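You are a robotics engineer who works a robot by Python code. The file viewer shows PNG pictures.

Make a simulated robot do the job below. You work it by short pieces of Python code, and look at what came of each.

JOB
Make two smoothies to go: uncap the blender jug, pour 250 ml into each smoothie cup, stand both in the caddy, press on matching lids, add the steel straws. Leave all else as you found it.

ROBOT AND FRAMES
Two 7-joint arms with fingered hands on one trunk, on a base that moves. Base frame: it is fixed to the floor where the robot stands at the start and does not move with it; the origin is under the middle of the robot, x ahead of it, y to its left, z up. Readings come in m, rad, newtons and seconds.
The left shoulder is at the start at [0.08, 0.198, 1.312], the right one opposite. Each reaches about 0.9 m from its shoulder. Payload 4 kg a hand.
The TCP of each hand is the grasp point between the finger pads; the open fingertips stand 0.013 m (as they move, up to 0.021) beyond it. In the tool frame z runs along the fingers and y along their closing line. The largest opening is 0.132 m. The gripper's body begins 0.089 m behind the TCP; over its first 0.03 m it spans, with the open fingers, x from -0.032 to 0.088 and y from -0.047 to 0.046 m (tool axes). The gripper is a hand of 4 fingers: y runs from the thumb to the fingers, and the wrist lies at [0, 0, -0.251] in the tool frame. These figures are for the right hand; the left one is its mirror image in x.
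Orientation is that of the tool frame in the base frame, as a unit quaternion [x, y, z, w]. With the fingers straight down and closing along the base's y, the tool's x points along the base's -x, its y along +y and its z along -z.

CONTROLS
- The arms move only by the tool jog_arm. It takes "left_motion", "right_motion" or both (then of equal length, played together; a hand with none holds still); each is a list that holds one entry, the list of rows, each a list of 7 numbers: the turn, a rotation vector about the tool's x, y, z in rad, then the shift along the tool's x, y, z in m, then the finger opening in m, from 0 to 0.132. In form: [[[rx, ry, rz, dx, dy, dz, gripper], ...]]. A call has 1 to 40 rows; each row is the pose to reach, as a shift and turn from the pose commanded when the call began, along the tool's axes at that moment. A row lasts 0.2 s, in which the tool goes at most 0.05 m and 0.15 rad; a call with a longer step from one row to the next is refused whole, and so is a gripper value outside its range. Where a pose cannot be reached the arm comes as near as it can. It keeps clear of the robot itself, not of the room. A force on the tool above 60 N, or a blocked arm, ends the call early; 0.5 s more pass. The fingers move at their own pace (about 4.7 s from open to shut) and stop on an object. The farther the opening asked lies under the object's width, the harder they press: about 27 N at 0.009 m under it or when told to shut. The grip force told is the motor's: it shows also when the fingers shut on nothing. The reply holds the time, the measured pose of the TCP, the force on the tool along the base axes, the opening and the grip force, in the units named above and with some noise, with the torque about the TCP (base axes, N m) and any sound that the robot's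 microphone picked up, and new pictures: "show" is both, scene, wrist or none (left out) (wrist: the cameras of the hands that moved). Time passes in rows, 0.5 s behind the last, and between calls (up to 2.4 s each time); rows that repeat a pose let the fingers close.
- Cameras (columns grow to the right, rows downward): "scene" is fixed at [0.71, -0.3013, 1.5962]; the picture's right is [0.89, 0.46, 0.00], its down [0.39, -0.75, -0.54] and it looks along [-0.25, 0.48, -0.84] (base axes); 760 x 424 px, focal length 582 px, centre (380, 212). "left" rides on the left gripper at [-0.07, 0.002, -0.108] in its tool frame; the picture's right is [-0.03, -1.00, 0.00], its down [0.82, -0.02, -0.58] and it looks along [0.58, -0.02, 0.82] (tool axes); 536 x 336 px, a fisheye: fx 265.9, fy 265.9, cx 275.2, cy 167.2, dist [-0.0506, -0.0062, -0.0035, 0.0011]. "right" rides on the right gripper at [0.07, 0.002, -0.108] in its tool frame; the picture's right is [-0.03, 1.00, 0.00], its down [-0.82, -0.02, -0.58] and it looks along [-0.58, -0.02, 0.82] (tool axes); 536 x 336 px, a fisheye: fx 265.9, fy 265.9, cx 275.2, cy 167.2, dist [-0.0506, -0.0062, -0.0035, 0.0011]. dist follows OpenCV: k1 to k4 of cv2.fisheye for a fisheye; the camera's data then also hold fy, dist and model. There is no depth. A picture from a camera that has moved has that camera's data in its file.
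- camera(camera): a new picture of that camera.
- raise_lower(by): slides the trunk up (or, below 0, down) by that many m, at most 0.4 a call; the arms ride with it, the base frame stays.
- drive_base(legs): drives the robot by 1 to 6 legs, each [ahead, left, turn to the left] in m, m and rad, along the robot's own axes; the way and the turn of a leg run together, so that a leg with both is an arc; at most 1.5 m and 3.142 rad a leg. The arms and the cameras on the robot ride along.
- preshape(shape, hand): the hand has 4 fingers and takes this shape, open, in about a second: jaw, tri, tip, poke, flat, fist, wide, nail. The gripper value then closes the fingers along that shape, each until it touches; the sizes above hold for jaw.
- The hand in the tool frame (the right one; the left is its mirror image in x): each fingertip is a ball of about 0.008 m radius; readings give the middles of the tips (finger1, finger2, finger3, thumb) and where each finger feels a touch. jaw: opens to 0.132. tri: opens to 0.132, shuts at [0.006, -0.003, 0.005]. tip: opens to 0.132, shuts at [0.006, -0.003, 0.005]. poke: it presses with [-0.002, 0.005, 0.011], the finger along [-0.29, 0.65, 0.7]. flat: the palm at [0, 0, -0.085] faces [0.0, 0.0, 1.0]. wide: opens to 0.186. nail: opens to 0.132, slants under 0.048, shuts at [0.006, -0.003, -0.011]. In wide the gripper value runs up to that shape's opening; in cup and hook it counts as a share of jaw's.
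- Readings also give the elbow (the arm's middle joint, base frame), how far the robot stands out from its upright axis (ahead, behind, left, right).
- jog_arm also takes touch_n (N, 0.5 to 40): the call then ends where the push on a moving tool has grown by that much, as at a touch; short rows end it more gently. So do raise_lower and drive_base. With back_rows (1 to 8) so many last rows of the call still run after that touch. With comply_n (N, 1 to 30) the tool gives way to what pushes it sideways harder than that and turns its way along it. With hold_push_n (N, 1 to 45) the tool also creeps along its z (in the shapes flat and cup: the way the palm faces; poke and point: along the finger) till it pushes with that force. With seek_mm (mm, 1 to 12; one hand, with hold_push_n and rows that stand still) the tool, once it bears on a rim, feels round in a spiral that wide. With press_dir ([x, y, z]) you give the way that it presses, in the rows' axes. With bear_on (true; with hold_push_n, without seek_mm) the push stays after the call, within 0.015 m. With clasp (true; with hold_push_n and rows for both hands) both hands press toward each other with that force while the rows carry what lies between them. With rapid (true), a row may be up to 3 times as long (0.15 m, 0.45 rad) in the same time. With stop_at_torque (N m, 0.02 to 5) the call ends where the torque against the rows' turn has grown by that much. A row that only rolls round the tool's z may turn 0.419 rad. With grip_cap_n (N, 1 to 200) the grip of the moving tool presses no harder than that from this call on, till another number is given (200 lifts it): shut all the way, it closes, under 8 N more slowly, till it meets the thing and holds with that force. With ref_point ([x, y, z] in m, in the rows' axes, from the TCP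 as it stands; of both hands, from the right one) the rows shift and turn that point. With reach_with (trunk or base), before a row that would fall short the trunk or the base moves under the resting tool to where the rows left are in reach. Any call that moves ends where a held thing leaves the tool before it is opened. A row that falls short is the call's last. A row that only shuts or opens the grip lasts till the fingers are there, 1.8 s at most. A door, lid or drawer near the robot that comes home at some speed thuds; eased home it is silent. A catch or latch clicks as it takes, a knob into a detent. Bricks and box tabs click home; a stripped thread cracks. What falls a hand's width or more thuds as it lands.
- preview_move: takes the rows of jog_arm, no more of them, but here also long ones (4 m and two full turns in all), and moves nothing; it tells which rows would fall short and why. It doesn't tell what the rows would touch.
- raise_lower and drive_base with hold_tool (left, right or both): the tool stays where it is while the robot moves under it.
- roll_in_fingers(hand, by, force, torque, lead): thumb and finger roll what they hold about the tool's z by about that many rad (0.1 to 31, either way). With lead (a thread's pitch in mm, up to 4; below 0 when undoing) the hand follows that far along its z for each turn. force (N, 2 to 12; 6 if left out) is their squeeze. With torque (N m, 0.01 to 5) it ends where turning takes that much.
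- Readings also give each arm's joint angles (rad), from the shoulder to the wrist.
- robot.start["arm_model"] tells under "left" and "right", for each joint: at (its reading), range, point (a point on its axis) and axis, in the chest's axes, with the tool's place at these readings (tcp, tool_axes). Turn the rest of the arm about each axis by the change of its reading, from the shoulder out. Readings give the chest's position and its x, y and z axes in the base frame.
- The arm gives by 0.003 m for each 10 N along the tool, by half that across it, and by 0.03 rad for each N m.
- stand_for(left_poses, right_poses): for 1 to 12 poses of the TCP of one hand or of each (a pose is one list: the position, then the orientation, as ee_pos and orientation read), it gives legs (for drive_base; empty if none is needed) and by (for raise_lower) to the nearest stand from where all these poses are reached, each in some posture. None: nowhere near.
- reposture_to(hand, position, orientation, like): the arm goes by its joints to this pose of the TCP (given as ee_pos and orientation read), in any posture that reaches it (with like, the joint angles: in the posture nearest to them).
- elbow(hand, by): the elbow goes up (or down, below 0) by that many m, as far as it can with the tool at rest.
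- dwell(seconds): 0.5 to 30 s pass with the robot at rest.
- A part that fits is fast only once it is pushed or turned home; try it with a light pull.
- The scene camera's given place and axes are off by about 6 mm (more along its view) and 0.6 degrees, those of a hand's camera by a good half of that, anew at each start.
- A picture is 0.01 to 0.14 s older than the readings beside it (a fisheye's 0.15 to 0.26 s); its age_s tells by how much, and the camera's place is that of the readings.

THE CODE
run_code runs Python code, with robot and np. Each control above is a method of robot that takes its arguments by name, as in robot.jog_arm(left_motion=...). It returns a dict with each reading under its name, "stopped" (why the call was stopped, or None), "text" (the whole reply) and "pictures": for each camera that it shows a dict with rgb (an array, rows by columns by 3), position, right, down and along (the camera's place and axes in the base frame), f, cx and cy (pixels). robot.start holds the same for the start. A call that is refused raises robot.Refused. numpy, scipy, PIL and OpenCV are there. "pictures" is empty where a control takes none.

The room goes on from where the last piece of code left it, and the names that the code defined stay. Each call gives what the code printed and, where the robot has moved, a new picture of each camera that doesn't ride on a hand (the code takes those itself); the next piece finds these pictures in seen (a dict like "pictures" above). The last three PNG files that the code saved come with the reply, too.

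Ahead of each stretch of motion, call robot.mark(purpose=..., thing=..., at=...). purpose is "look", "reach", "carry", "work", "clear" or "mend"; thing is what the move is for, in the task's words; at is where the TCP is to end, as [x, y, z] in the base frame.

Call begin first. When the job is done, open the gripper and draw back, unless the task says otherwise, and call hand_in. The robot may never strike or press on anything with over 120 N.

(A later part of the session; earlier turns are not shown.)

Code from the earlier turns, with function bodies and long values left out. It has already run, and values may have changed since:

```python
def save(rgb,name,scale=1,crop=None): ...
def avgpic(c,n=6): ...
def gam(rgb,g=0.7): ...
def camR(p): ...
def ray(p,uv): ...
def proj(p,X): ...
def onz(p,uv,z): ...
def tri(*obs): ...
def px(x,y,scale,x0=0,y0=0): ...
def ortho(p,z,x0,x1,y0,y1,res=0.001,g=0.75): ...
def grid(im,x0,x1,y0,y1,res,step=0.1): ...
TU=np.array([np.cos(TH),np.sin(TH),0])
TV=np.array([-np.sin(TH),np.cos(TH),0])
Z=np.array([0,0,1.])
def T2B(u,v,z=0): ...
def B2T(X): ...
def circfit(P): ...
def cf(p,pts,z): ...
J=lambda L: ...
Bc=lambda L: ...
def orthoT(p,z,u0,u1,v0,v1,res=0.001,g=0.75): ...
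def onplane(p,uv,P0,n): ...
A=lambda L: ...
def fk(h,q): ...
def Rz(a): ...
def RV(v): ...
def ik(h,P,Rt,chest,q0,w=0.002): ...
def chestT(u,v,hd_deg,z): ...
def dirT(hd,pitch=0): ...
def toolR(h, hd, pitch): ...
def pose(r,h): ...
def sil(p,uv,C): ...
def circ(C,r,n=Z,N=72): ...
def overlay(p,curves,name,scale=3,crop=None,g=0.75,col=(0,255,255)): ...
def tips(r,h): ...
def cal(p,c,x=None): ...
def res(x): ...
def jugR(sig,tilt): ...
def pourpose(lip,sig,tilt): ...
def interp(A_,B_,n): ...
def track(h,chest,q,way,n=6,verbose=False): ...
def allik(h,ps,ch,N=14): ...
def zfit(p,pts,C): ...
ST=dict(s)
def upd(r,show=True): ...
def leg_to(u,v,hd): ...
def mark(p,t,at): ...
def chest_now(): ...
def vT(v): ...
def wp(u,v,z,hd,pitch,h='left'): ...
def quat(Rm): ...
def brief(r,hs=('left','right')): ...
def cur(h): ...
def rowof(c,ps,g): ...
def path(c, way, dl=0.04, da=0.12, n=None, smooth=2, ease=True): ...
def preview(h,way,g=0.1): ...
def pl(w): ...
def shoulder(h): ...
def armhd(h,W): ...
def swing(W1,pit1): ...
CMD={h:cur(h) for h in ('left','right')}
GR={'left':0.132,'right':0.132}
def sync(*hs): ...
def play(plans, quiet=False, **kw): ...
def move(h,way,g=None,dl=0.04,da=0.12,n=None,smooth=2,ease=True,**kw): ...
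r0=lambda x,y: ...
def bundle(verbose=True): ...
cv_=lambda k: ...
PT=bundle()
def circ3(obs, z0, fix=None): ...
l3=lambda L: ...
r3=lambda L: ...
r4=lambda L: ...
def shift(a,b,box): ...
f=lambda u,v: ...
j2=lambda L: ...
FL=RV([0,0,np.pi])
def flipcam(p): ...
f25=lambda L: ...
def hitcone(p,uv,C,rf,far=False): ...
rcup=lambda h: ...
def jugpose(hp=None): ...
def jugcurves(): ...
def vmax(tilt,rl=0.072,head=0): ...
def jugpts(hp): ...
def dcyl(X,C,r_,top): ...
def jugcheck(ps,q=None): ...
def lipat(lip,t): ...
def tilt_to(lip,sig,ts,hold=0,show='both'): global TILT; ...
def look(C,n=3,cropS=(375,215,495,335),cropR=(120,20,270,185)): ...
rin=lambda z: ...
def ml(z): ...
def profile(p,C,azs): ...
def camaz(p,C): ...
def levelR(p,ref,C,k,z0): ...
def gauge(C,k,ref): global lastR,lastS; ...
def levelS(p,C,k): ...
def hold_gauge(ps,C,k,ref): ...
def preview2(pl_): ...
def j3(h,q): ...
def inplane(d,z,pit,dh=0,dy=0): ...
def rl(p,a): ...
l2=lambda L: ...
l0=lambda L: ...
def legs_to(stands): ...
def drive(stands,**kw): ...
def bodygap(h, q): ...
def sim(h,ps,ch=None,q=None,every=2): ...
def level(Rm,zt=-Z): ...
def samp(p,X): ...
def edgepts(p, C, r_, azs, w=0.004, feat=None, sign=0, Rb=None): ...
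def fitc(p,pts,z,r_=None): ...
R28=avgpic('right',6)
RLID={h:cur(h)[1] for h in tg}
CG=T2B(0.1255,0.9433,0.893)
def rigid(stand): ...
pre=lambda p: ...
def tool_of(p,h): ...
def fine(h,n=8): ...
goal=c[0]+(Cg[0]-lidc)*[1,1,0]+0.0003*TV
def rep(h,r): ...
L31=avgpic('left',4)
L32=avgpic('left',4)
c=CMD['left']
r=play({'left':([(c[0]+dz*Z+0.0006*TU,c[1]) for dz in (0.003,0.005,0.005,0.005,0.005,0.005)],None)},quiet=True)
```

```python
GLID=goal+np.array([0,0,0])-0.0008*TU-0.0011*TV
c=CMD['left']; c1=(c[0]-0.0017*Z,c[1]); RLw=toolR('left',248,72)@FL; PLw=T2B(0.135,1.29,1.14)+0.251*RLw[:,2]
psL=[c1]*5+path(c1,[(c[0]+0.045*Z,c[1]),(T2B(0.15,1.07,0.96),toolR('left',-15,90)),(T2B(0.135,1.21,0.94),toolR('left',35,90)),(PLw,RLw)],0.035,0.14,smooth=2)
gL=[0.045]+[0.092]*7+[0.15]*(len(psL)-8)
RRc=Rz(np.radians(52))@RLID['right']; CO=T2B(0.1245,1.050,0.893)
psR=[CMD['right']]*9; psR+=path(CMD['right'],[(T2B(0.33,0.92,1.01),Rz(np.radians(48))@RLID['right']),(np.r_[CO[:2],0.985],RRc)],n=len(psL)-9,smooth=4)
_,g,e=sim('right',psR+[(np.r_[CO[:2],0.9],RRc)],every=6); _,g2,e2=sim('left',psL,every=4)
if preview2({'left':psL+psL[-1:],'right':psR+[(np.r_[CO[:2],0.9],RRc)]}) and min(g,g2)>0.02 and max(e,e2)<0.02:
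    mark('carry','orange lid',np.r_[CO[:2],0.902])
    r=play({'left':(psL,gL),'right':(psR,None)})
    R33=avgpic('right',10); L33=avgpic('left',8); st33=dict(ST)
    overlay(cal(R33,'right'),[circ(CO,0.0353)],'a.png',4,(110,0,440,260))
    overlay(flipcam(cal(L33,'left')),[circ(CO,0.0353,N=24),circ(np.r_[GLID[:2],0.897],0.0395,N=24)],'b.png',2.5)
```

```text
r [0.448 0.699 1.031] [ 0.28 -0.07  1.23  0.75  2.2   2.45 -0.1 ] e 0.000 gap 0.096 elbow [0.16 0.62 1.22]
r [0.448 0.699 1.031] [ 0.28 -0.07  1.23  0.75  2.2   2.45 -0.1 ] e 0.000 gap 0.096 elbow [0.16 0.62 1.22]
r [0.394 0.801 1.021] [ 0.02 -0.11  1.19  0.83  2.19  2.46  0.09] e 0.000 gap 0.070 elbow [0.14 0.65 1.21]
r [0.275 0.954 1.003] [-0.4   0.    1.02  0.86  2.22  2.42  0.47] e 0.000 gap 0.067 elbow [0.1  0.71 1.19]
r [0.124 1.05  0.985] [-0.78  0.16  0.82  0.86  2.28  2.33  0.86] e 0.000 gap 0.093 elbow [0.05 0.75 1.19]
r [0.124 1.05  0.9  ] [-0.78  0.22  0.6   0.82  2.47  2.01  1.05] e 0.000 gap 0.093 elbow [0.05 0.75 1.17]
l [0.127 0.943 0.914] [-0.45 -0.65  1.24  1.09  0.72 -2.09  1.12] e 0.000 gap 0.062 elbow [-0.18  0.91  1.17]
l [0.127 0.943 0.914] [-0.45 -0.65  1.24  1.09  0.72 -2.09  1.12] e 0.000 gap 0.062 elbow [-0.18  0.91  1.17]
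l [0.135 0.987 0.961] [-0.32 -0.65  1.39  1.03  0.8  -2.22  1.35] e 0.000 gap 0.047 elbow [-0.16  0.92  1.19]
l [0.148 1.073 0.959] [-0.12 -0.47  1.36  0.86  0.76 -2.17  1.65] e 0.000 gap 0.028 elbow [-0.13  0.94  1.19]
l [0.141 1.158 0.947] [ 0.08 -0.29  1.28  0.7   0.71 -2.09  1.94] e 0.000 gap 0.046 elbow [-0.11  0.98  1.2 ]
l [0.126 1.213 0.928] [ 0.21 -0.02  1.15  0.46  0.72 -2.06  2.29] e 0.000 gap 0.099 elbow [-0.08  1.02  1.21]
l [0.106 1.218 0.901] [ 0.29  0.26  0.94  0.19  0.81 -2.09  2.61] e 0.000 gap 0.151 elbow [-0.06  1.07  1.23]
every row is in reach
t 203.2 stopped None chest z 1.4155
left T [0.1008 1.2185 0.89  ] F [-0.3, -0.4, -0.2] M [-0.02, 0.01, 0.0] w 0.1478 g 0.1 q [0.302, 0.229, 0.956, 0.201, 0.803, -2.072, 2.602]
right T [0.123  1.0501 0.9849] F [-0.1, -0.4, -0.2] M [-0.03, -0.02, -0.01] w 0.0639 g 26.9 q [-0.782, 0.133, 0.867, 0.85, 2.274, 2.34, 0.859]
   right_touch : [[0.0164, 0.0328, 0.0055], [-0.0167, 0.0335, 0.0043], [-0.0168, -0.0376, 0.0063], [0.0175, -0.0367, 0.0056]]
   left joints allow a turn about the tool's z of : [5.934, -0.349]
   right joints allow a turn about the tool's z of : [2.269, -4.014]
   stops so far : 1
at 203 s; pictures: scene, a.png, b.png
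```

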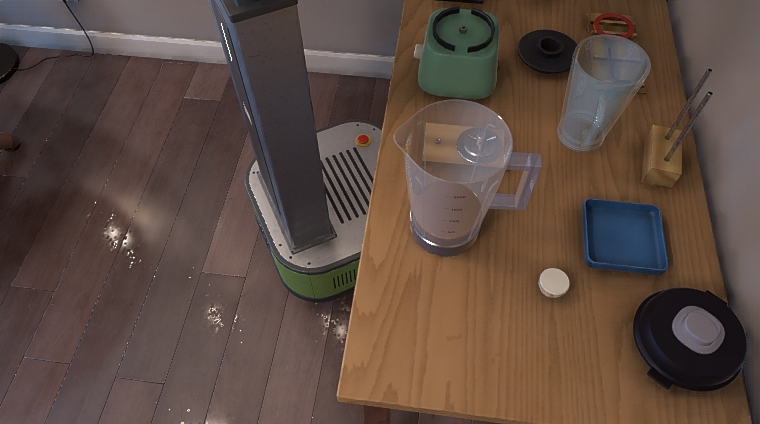

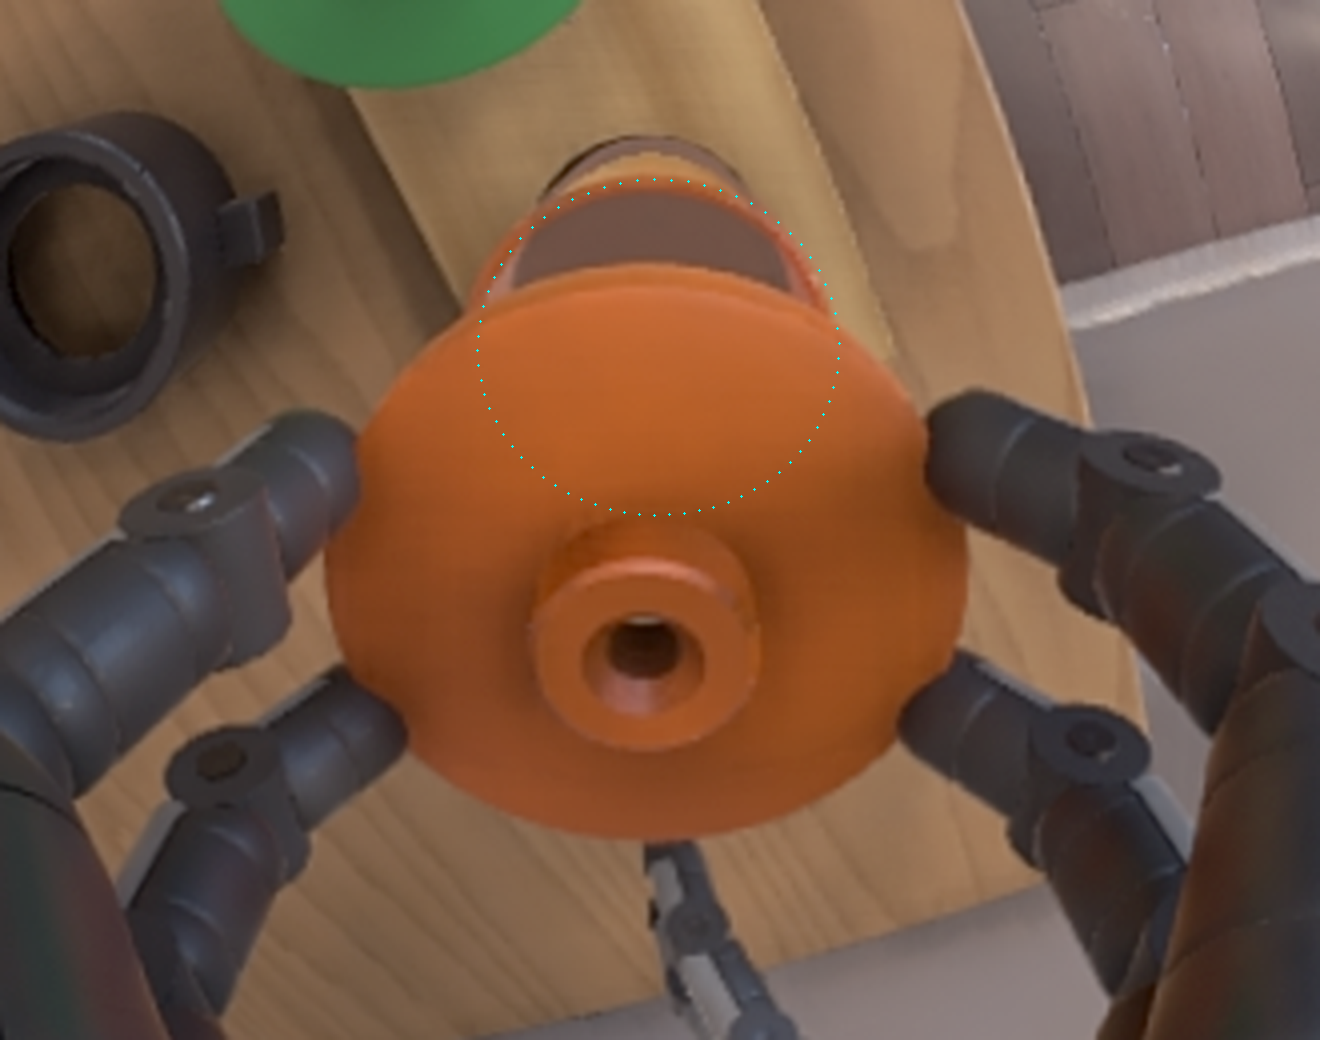

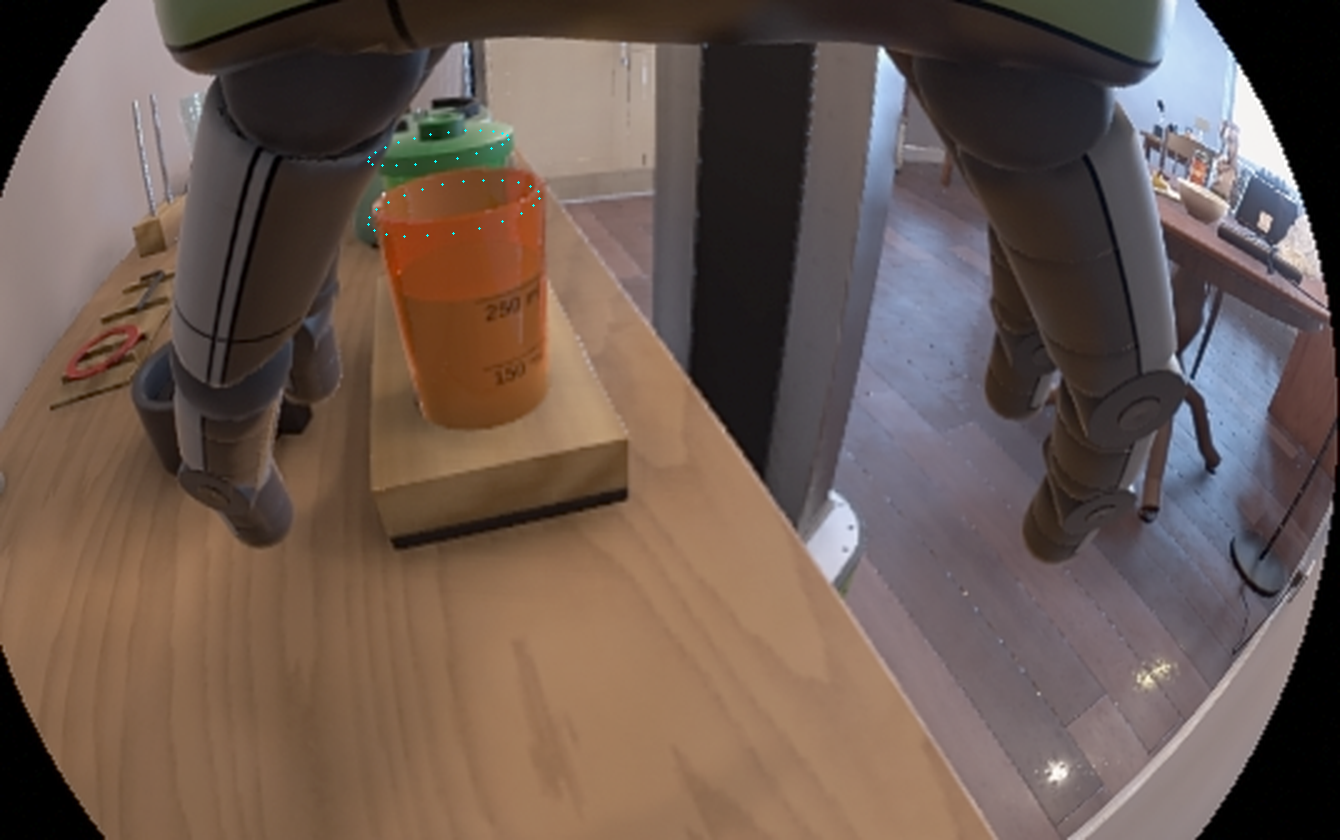

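```python
sync('left')
Rc=cal(R33,'right'); c=tool_of(R33,'right'); az=camaz(Rc,CO)
pc=edgepts(Rc,CO+0.0015*TU,0.0355,np.r_[az-72:az+73:4],0.0022,[1,-1.5,0],-1)
Co=fitc(Rc,pc,0.8945,0.0354); print('cup',B2T(Co[0]),Co[1:],fitc(Rc,pc,0.8945)[1:])
pl_=edgepts(Rc,c[0]-0.005*Z-0.002*c[1][:,1],0.0395,np.r_[az-48:az-30:4,az+32:az+49:4,az+80:az+100:4,az+140:az+221:6,az+260:az+281:4],0.0025,[1,-1,0],-1)
for dz in (0.002,0.004,0.006): a=fitc(Rc,pl_,c[0][2]-dz); print('lid',dz,B2T(a[0]),a[1:],c[1].T@(a[0]-c[0]))
print('tcp',B2T(c[0]),'lid tilt',vT(c[1]@tool_of(R28,'right')[1].T@Z))
overlay(Rc,[np.array([onz(Rc,q,0.8) for q in pc+pl_])],'a.png',5,(175,30,375,230),0.7)
lidc=c[0]+c[1]@np.array([0,-0.0022,0.005]); print('lid by tips',B2T(lidc))
```

```text
cup [0.1258 1.0483 0.8945] (0.0354, 0.00012666390642005615) (np.float64(0.03586178550679225), 9.305237160503466e-05)
lid 0.002 [0.1262 1.0507 0.9827] (np.float64(0.03938631043909598), 0.0001335472961892306) [ 0.001  -0.0029  0.002 ]
lid 0.004 [0.1267 1.0518 0.9807] (np.float64(0.04011459212224198), 0.00013522269995459857) [-0.0002 -0.0029  0.004 ]
lid 0.006 [0.1272 1.0529 0.9787] (np.float64(0.0408428681681825), 0.00013686274556842792) [-0.0014 -0.003   0.006 ]
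tcp [0.124  1.0527 0.9847] lid tilt [-0.005  0.001  1.   ]
lid by tips [0.126  1.0519 0.9797]
at 203 s; pictures: a.png
```

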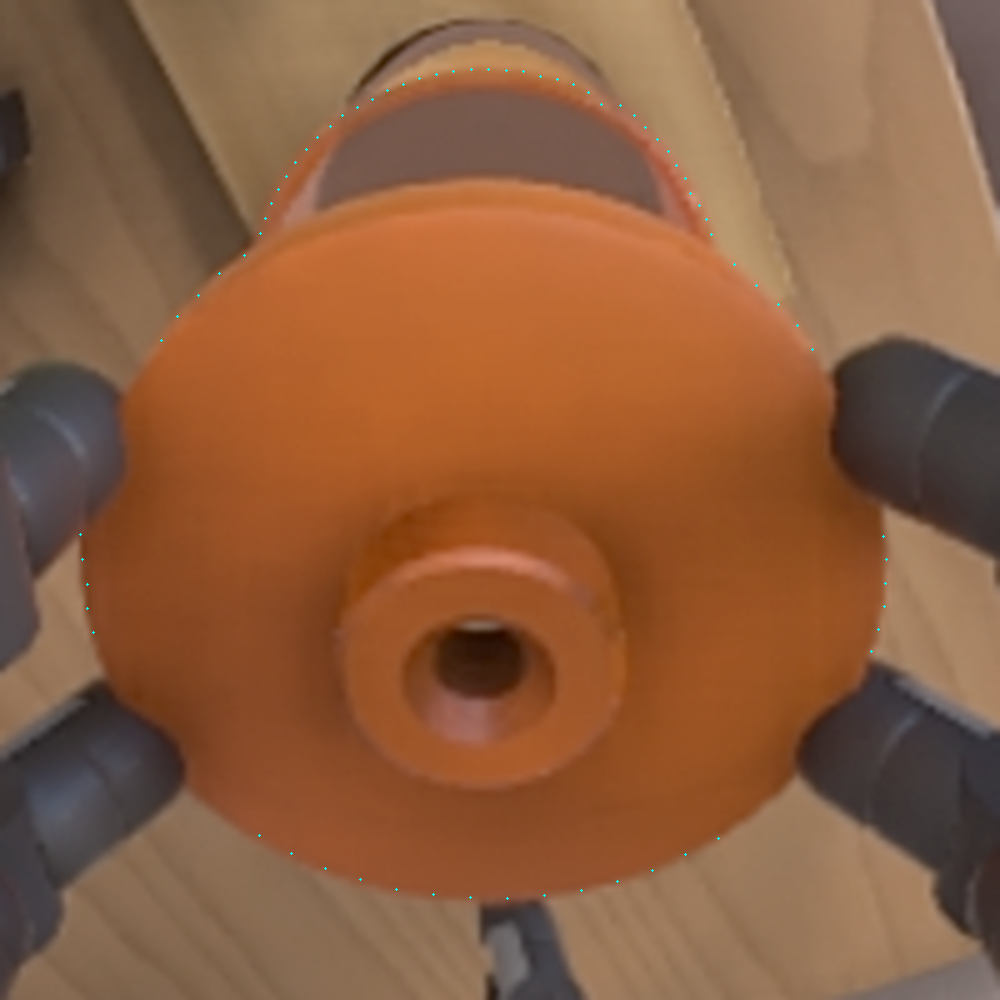

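```python
lidc=fitc(Rc,pl_,c[0][2]-0.004)[0]; goal=c[0]+(Co[0]-lidc)*[1,1,0]
p0=CMD['right'][0]+(goal-c[0]); dzR=CMD['right'][0][2]-c[0][2]; Rn=RV(0.003*TV)@CMD['right'][1]
r=move('right',[(np.r_[p0[:2],0.95],Rn),(np.r_[p0[:2],0.9135+dzR],Rn)],dl=0.018,quiet=True); rep('right',r)
L34=avgpic('left',8); Lf=flipcam(cal(L34,'left')); L33f=flipcam(cal(L33,'left'))
a=np.hstack([L33f['rgb'][35:135,135:235],Lf['rgb'][35:135,135:235]]); save(gam(a,0.85),'a.png',9)
```

```text
t 205.7 off [ 1.44  -1.318 -0.   ] z 0.9122 F [-0.103 -0.282 -0.2  ] [-0.103 -0.282 -0.2  ] M [-0.012  0.026  0.01 ] heard None None
at 206 s; pictures: scene, a.png
```

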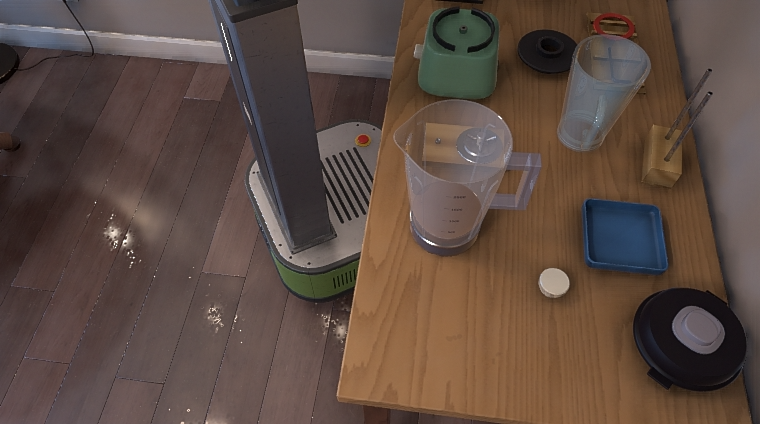

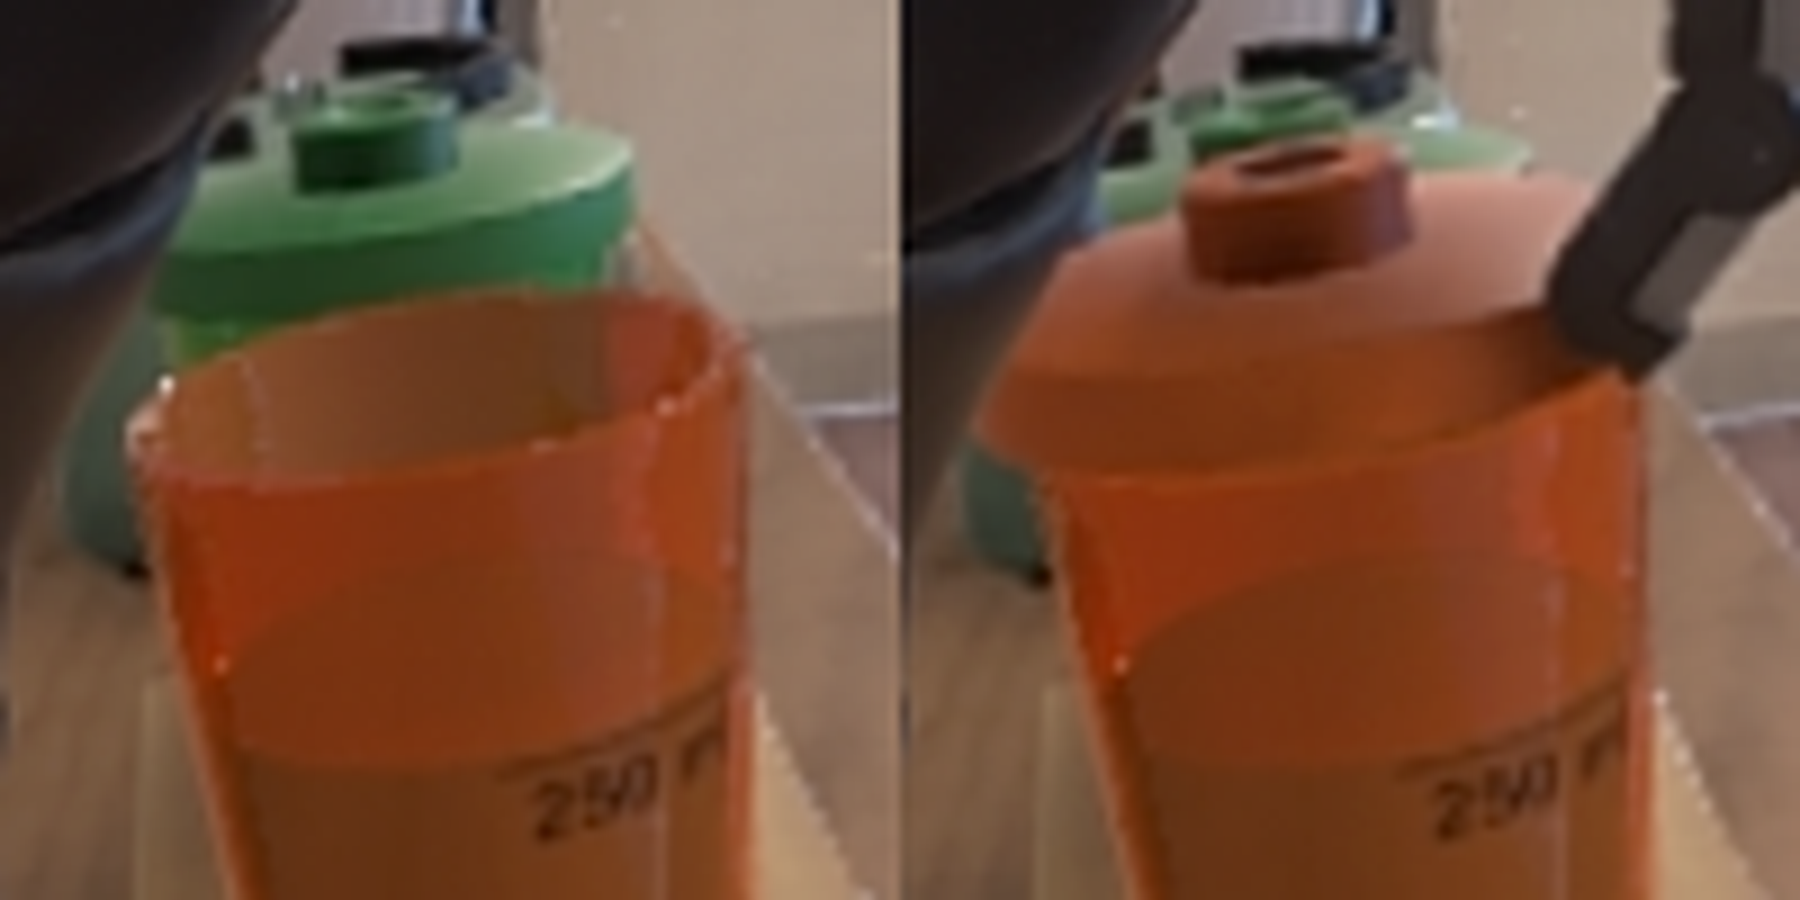

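```python
c=CMD['right']; p1=(c[0]-0.0019*TU+0.0012*TV-0.0008*Z,c[1]); mark('work','press the orange lid on',np.r_[goal[:2],0.901])
r=play({'right':([p1]*2,None)},quiet=True); rep('right',r)
r=play({'right':([p1]*7,None)},hold_push_n=8,quiet=True); rep('right',r)
L35=avgpic('left',6); Lf=flipcam(cal(L35,'left')); save(gam(Lf['rgb'][35:135,135:235],0.85),'a.png',9)
```

```text
t 206.6 off [-0.708 -0.357 -0.   ] z 0.9134 F [-0.213  0.291 -0.4  ] [-0.213  0.291 -0.4  ] M [ 0.006 -0.013 -0.02 ] heard None None
t 208.5 off [ 0.801  0.517 -0.   ] z 0.9016 F [-0.348 -0.224  4.83 ] [ 0.774 -1.668  8.4  ] M [-0.011 -0.145  0.01 ] heard None None
at 208 s; pictures: scene, a.png
```

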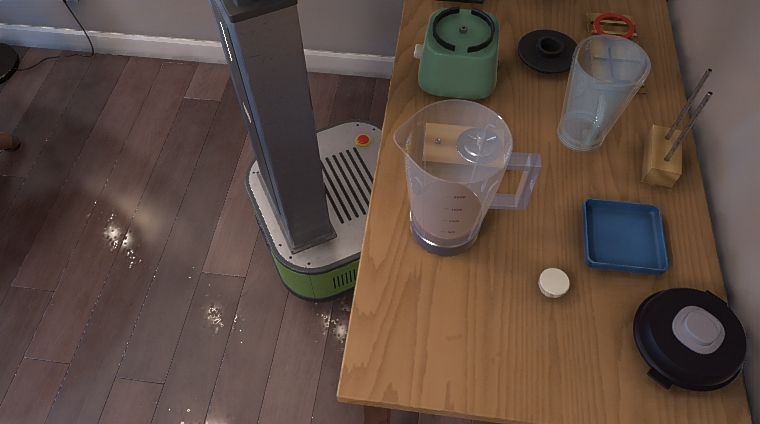

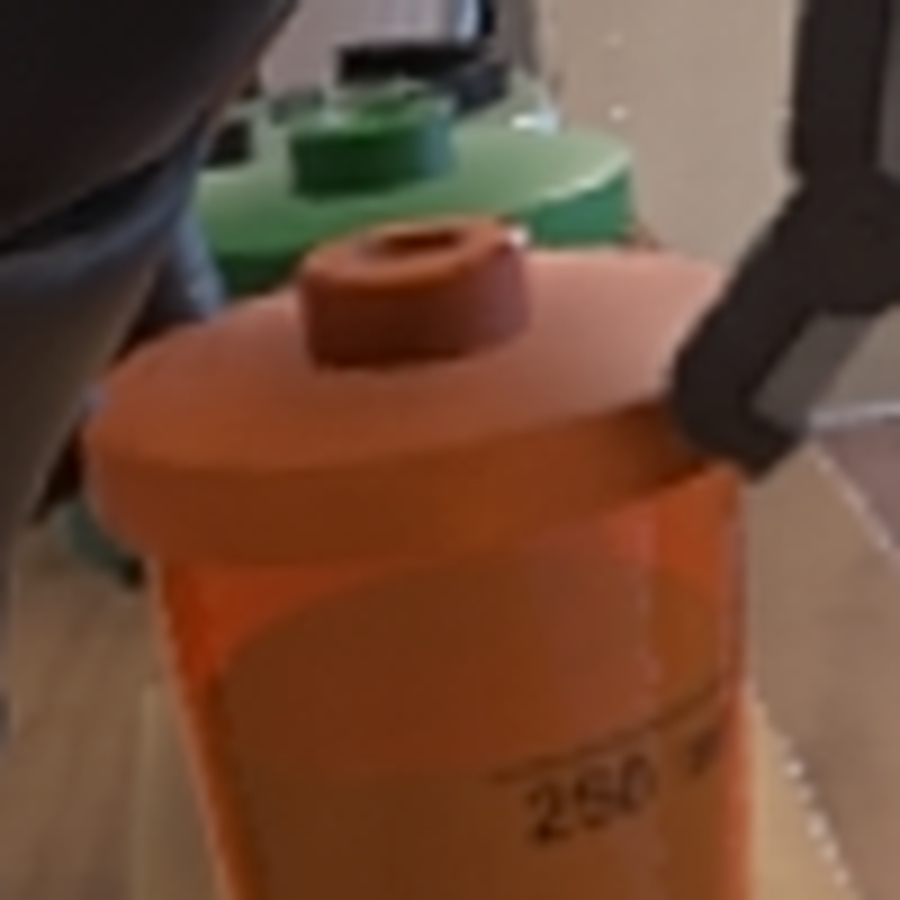

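```python
import inspect
P,R=cur('right')
print(B2T(P), B2T(CMD['right'][0]), GR)
mark('work','orange lid',P-np.array([0,0,0.003]))
r=play({'right':([CMD['right']]*8,None)},hold_push_n=26,quiet=True); rep('right',r)
print(r['text'])
```

```text
[0.1211 1.0465 0.9025] [0.1211 1.0465 0.9025] {'left': 0.15, 'right': 0.045}
t 210.2 off [-0.242  2.14  -0.   ] z 0.8991 F [-0.676 -4.321 21.93 ] [-1.173 -5.534 27.5  ] M [-0.147 -0.17   0.01 ] heard snap None
t: 210.2
left_ee_pos: [0.2253, 1.0523, 0.8912]
left_orientation: [-0.688, 0.709, -0.108, -0.111]
left_ft_force: [0.2, -0.4, 0.1]
left_mean force: [-0.12, 0.19, -0.2]
left_wrist_torque: [-0.04, -0.03, 0.01]
left_width: 0.1478
left_gripper_force: 0.1
left_shape: wide
left_fingertips: [[-0.0182, 0.0819, -0.0009], [0.0182, 0.0832, -0.0007], [0.0178, -0.0829, -0.0004], [-0.0189, -0.0831, -0.0006]]
left_joint angles: [0.3, 0.241, 0.915, 0.246, 0.813, -2.093, 2.615]
left_elbow: [0.1224, 0.8544, 1.2161]
right_ee_pos: [0.3035, 0.8996, 0.8992]
right_orientation: [-0.696, 0.718, 0.004, 0.003]
right_ft_force: [0.8, -5.6, 27.5]
right_mean force: [0.85, -4.29, 21.93]
right_wrist_torque: [-0.08, -0.21, 0.01]
right_width: 0.064
right_gripper_force: 27.3
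right_shape: wide
right_fingertips: [[0.0184, 0.0375, 0.0045], [-0.018, 0.0377, 0.0054], [-0.0186, -0.042, 0.0037], [0.019, -0.0414, 0.0051]]
right_touch: [[0.0168, 0.0326, 0.0037], [-0.0177, 0.0341, 0.0047], [-0.0166, -0.037, 0.0056], [0.0174, -0.0373, 0.0044]]
right_joint angles: [-0.778, 0.183, 0.646, 0.82, 2.475, 2.011, 1.049]
right_elbow: [0.3387, 0.5948, 1.1616]
right joints allow a turn about the tool's z of: [1.92, -4.189]
trunk travel left (down, up): [-0.829, 0.011]
robot x, y, heading: [0.1566, 0.4753, 0.903]
stands out: [0.617, 0.275, 0.408, 0.294]
chest position: [0.1544, 0.4744, 1.4154]
chest axes: [[0.6165, 0.7874, 0.0005], [-0.7874, 0.6165, 0.0002], [-0.0002, -0.0005, 1.0]]
heard: snap
stops so far: 1
at 210 s; pictures: scene
```

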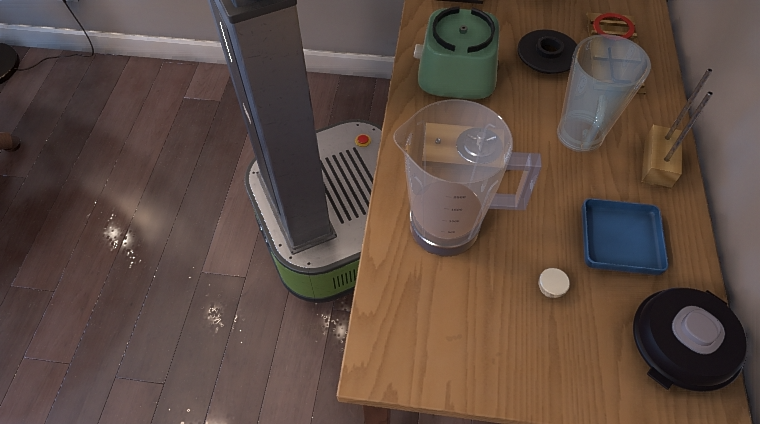

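```python
Lf0=flipcam(cal(avgpic('left',6),'left'))
P0,R0=CMD['right']
mark('work','orange lid',P0+Z*0.004)
ps=[(P0+Z*d,R0) for d in (0.004,0.008,0.011,0.0135,0.0145,0.0145,0.0145,0.0145)]
r=play({'right':(ps,None)},quiet=True); rep('right',r)
Lf=flipcam(cal(avgpic('left',6),'left'))
save(np.hstack([gam(Lf0['rgb'][35:175,115:255],0.85),gam(Lf['rgb'][35:175,115:255],0.85)]),'a.png',5)
```

```text
t 211.9 off [ 0.73   1.008 -0.   ] z 0.9010 F [ 0.836  1.004 -0.05 ] [0.813 0.767 0.   ] M [ 0.062 -0.15   0.02 ] heard None None
at 212 s; pictures: scene, a.png
```

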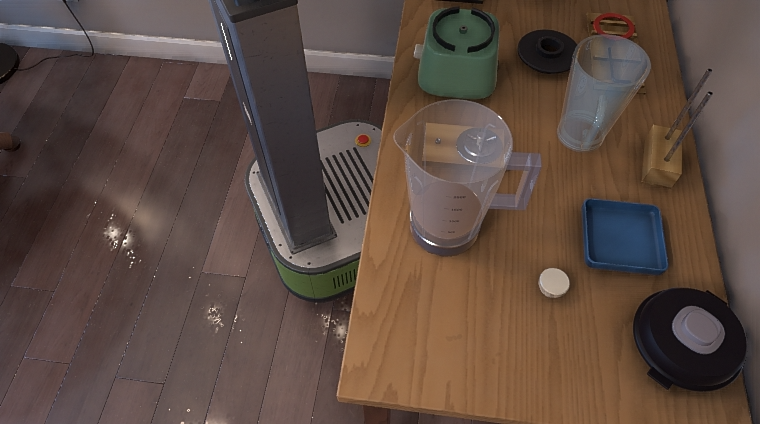

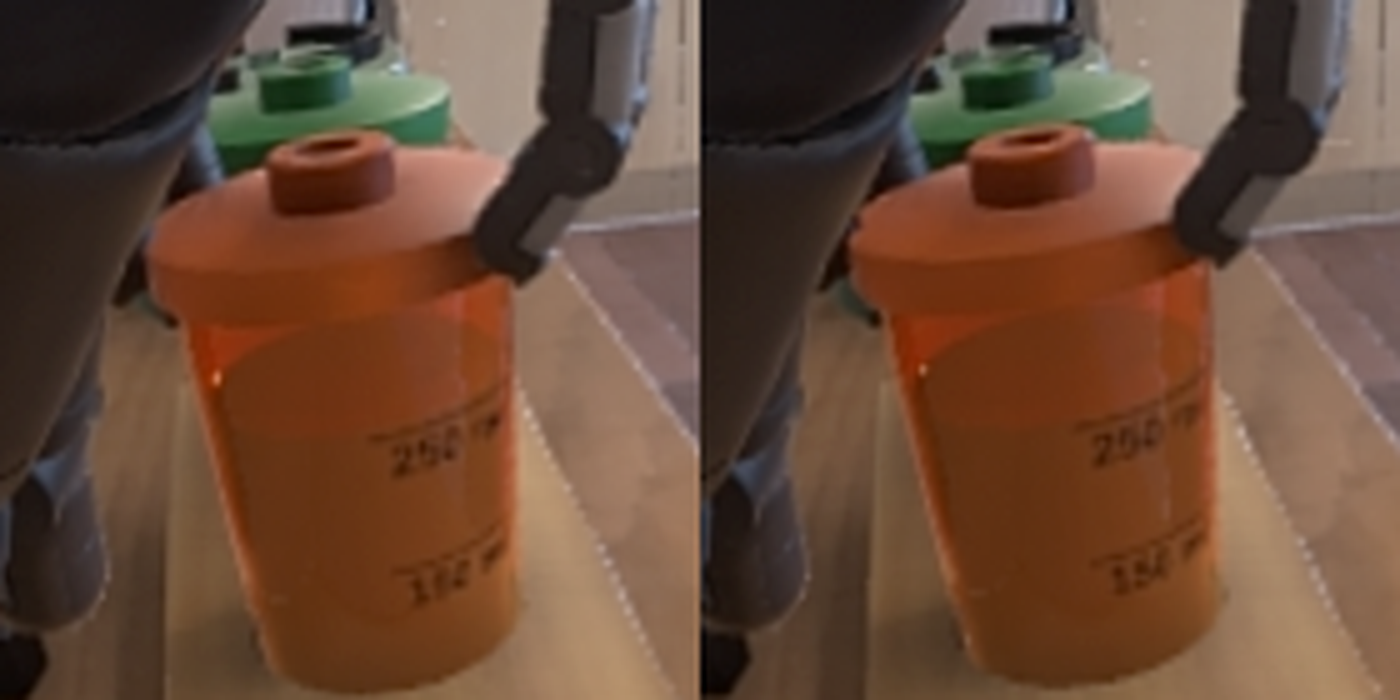

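```python
Lf0=Lf
P0,R0=CMD['right']
ps=[(P0+Z*d,R0) for d in (0.002,0.0032,0.0032,0.0032,0.0032)]
r=play({'right':(ps,None)},quiet=True); rep('right',r)
Lf=flipcam(cal(avgpic('left',6),'left'))
save(np.hstack([gam(Lf0['rgb'][35:185,115:255],0.85),gam(Lf['rgb'][35:185,115:255],0.85)]),'a.png',5)
```

```text
t 213.0 off [-0.053 -0.083 -0.   ] z 0.9051 F [ 0.311  0.472 -3.65 ] [ 0.873  0.639 -3.   ] M [-0.025  0.02  -0.01 ] heard None None
at 213 s; pictures: scene, a.png
```

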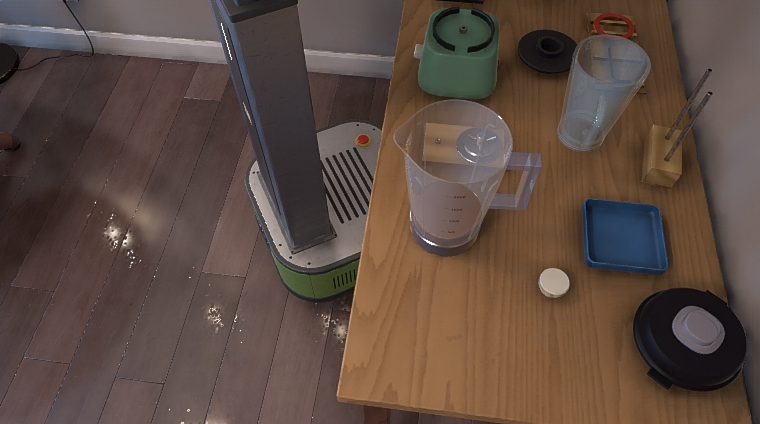

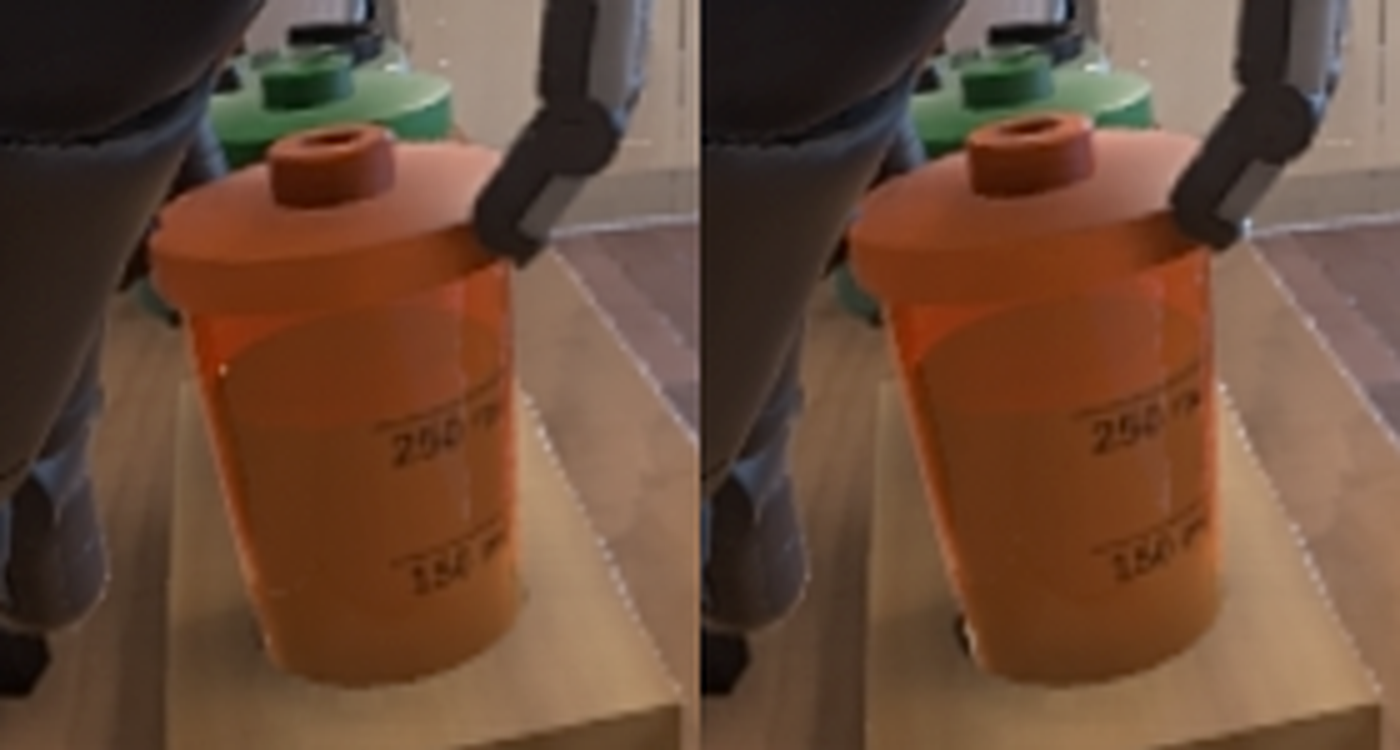

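```python
P0,R0=CMD['right']; Pm=fine('right')[0]
mark('clear','orange lid',Pm+Z*0.04)
ps=[(P0-Z*0.002,R0),(P0-Z*0.0034,R0)]+[(P0-Z*0.0034,R0)]*5+[(P0+Z*d,R0) for d in (0.004,0.02,0.04)]
gs=[0.045,0.045]+[0.092]*8
r=play({'right':(ps,gs)})
sync('right'); print(GR)
Rp=cal(avgpic('right',6),'right'); save(gam(Rp['rgb'],0.85),'b.png',2.5)
Lf=flipcam(cal(avgpic('left',6),'left'))
save(gam(Lf['rgb'][0:185,95:295],0.85),'a.png',5)
```

```text
t 216.7 stopped None chest z 1.4158
right T [0.1233 1.047  0.9474] F [1.0, -2.0, 0.5] M [0.02, -0.01, 0.01] w 0.0904 g 0.1 q [-0.775, 0.127, 0.787, 0.853, 2.368, 2.204, 0.934]
   right joints allow a turn about the tool's z of : [2.094, -4.014]
   stops so far : 1
{'left': 0.15, 'right': 0.092}
at 217 s; pictures: scene, b.png, a.png
```

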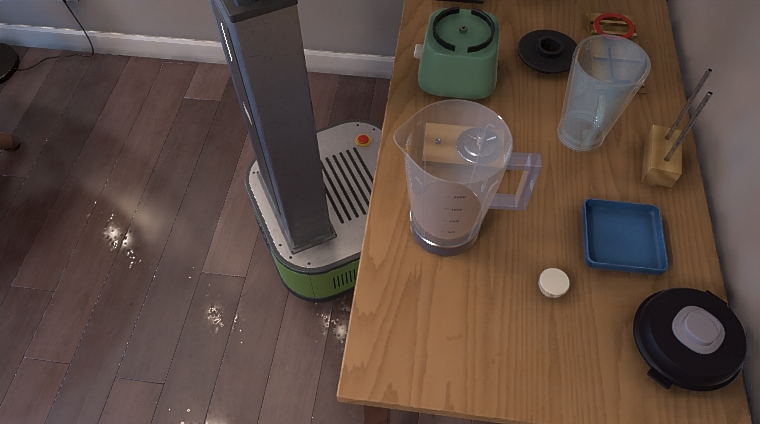

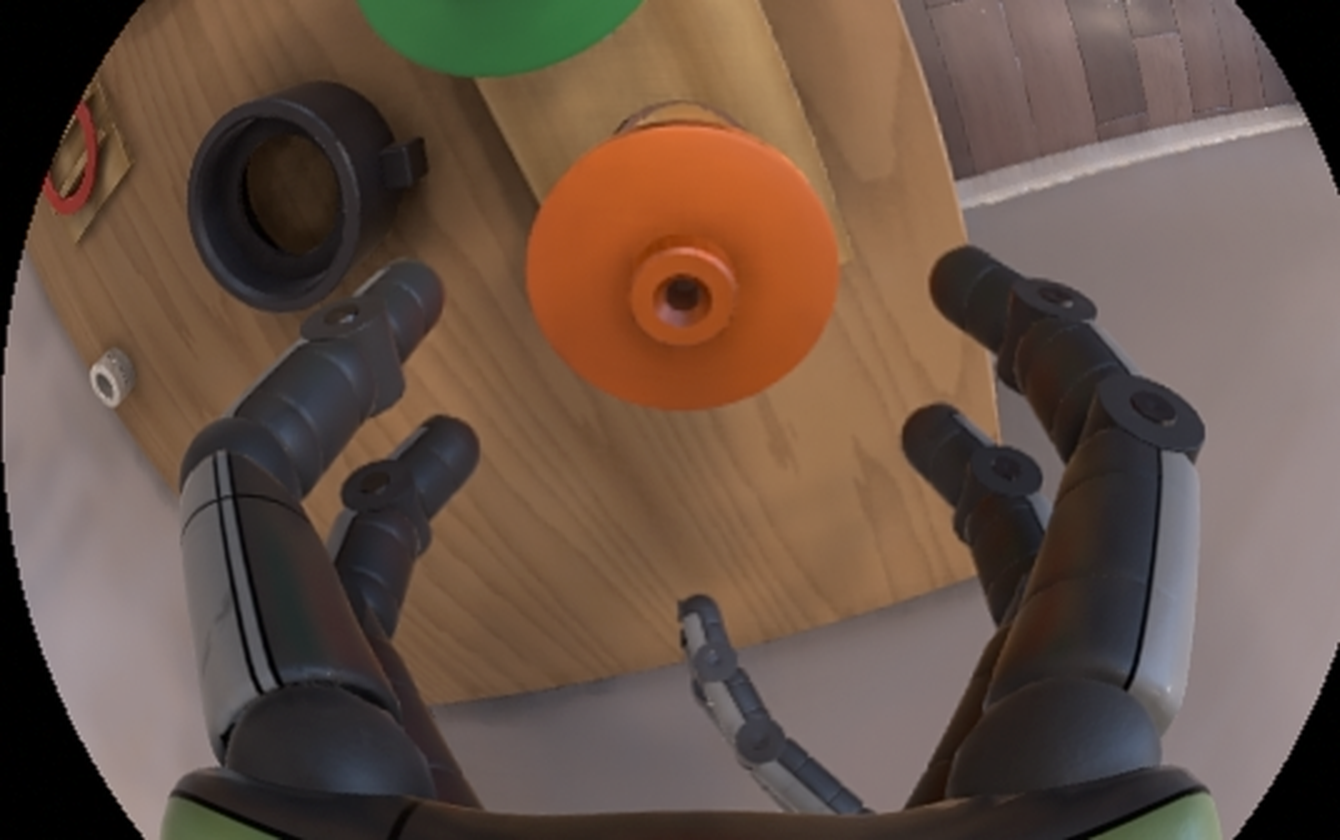

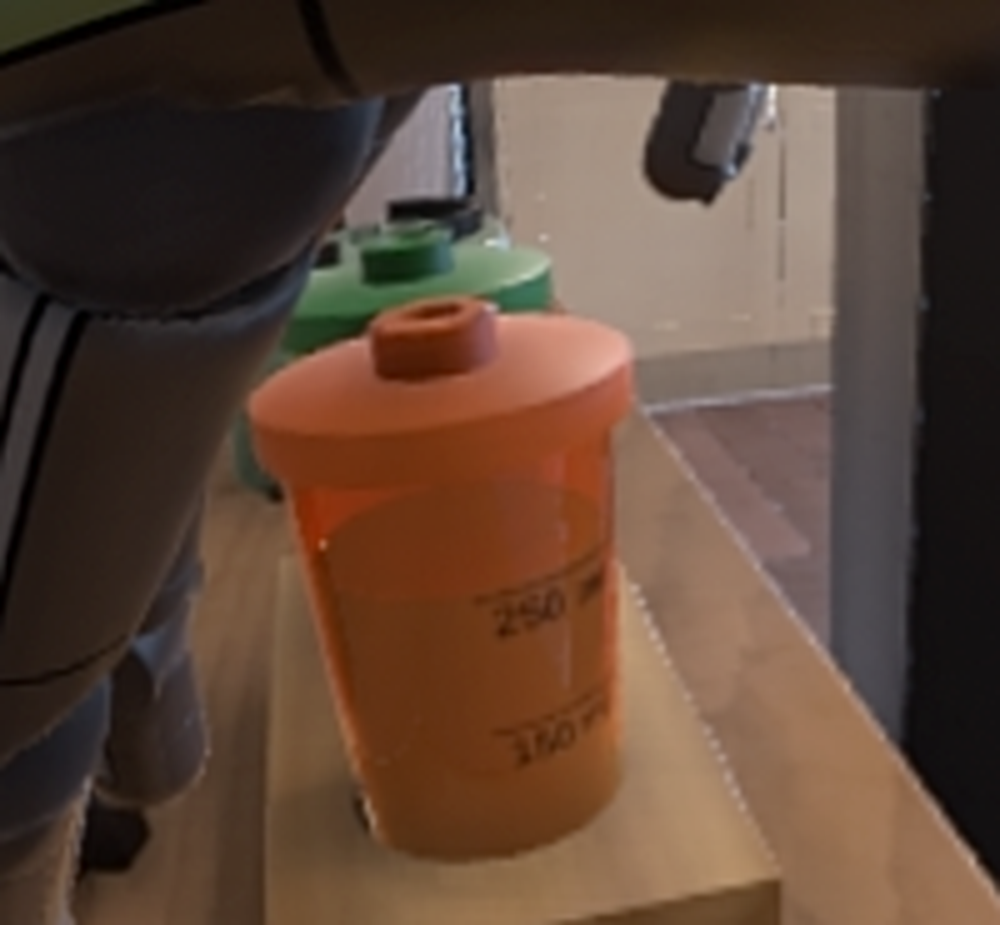

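```python
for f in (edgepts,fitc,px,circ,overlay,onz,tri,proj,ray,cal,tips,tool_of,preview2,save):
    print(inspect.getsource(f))
RpO=Rp; LfO=Lf
print('boss',B2T(onz(RpO,px(682,298,2.5,0,0),0.908)),'lid',B2T(onz(RpO,px(683,270,2.5,0,0),0.897)))
print('tri',tri((RpO,px(682,298,2.5,0,0)),(LfO,px(432,313,5,95,0))))
print('GLID',B2T(GLID),'CG',CG)
Sc=cal(avgpic('scene',8),'scene'); print(B2T(Sc['position']),vT(np.array(Sc['along'])))
overlay(Sc,[np.array([PT['strawL'],T2B(0.5013,0.4951,0.807)]),np.array([PT['strawR'],T2B(0.4923,0.4446,0.807)])],'a.png',6,(620,50,740,200))
```

```text
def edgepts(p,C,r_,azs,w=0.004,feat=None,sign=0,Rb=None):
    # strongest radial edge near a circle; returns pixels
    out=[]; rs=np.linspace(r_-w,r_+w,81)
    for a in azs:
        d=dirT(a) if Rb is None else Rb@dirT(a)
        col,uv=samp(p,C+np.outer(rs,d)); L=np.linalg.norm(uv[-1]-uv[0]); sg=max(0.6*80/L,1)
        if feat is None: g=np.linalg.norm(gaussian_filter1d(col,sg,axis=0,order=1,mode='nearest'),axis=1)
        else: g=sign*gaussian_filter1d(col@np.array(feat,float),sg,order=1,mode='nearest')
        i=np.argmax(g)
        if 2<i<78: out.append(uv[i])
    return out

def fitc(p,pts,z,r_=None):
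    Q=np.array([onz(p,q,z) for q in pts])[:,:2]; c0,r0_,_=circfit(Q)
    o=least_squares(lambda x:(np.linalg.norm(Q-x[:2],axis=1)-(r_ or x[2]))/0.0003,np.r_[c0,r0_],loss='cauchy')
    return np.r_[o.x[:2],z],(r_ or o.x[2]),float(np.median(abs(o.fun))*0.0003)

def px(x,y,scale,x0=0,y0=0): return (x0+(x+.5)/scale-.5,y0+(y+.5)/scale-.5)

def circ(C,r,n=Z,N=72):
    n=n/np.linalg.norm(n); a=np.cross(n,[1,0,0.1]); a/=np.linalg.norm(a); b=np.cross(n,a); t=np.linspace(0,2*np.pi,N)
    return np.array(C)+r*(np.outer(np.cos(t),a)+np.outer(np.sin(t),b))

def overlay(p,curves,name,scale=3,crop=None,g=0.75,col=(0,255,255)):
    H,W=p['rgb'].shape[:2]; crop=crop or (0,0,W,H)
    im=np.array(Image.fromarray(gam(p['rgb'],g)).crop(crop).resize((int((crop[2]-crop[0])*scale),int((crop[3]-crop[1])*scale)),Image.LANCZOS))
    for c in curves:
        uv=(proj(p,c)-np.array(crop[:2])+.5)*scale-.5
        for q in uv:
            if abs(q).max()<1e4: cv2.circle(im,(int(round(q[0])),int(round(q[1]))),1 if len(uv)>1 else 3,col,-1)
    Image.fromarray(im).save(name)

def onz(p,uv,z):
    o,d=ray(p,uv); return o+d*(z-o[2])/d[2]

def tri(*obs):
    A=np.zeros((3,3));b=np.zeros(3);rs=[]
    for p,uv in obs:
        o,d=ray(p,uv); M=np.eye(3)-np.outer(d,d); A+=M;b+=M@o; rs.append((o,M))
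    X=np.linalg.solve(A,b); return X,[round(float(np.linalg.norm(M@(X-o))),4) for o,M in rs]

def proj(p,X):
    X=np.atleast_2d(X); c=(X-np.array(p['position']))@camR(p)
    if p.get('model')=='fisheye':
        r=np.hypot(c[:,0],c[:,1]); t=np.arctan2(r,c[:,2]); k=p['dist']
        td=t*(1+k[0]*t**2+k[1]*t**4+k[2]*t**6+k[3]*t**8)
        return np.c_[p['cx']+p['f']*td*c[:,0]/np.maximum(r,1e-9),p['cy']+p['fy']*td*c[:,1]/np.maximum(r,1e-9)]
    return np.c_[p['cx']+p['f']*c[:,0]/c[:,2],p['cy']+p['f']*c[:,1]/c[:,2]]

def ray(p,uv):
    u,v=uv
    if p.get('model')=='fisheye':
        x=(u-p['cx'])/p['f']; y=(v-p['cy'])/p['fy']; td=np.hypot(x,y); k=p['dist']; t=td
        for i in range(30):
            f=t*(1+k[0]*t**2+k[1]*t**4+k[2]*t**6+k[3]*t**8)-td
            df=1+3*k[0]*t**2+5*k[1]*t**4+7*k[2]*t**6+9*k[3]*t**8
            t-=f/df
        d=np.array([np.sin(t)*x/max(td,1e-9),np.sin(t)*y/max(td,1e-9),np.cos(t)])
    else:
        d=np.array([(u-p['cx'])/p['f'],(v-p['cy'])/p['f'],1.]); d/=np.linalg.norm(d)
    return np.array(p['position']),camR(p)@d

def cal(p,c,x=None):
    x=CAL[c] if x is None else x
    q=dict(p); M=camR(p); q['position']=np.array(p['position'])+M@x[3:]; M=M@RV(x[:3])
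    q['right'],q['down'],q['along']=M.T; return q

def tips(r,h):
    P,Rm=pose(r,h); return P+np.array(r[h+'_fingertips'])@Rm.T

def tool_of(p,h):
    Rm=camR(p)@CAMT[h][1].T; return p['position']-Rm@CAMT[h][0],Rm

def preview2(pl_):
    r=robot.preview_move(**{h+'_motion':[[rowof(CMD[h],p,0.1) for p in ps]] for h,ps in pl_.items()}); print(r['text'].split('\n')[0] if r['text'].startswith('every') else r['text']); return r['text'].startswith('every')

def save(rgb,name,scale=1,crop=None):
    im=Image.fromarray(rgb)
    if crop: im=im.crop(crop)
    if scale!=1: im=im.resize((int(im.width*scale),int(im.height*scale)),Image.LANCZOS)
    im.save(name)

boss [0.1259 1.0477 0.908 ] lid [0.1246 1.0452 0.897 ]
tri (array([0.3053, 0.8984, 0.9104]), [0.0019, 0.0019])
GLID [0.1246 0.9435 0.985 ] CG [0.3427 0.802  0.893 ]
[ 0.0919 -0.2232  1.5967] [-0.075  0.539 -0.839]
at 217 s; pictures: a.png
```

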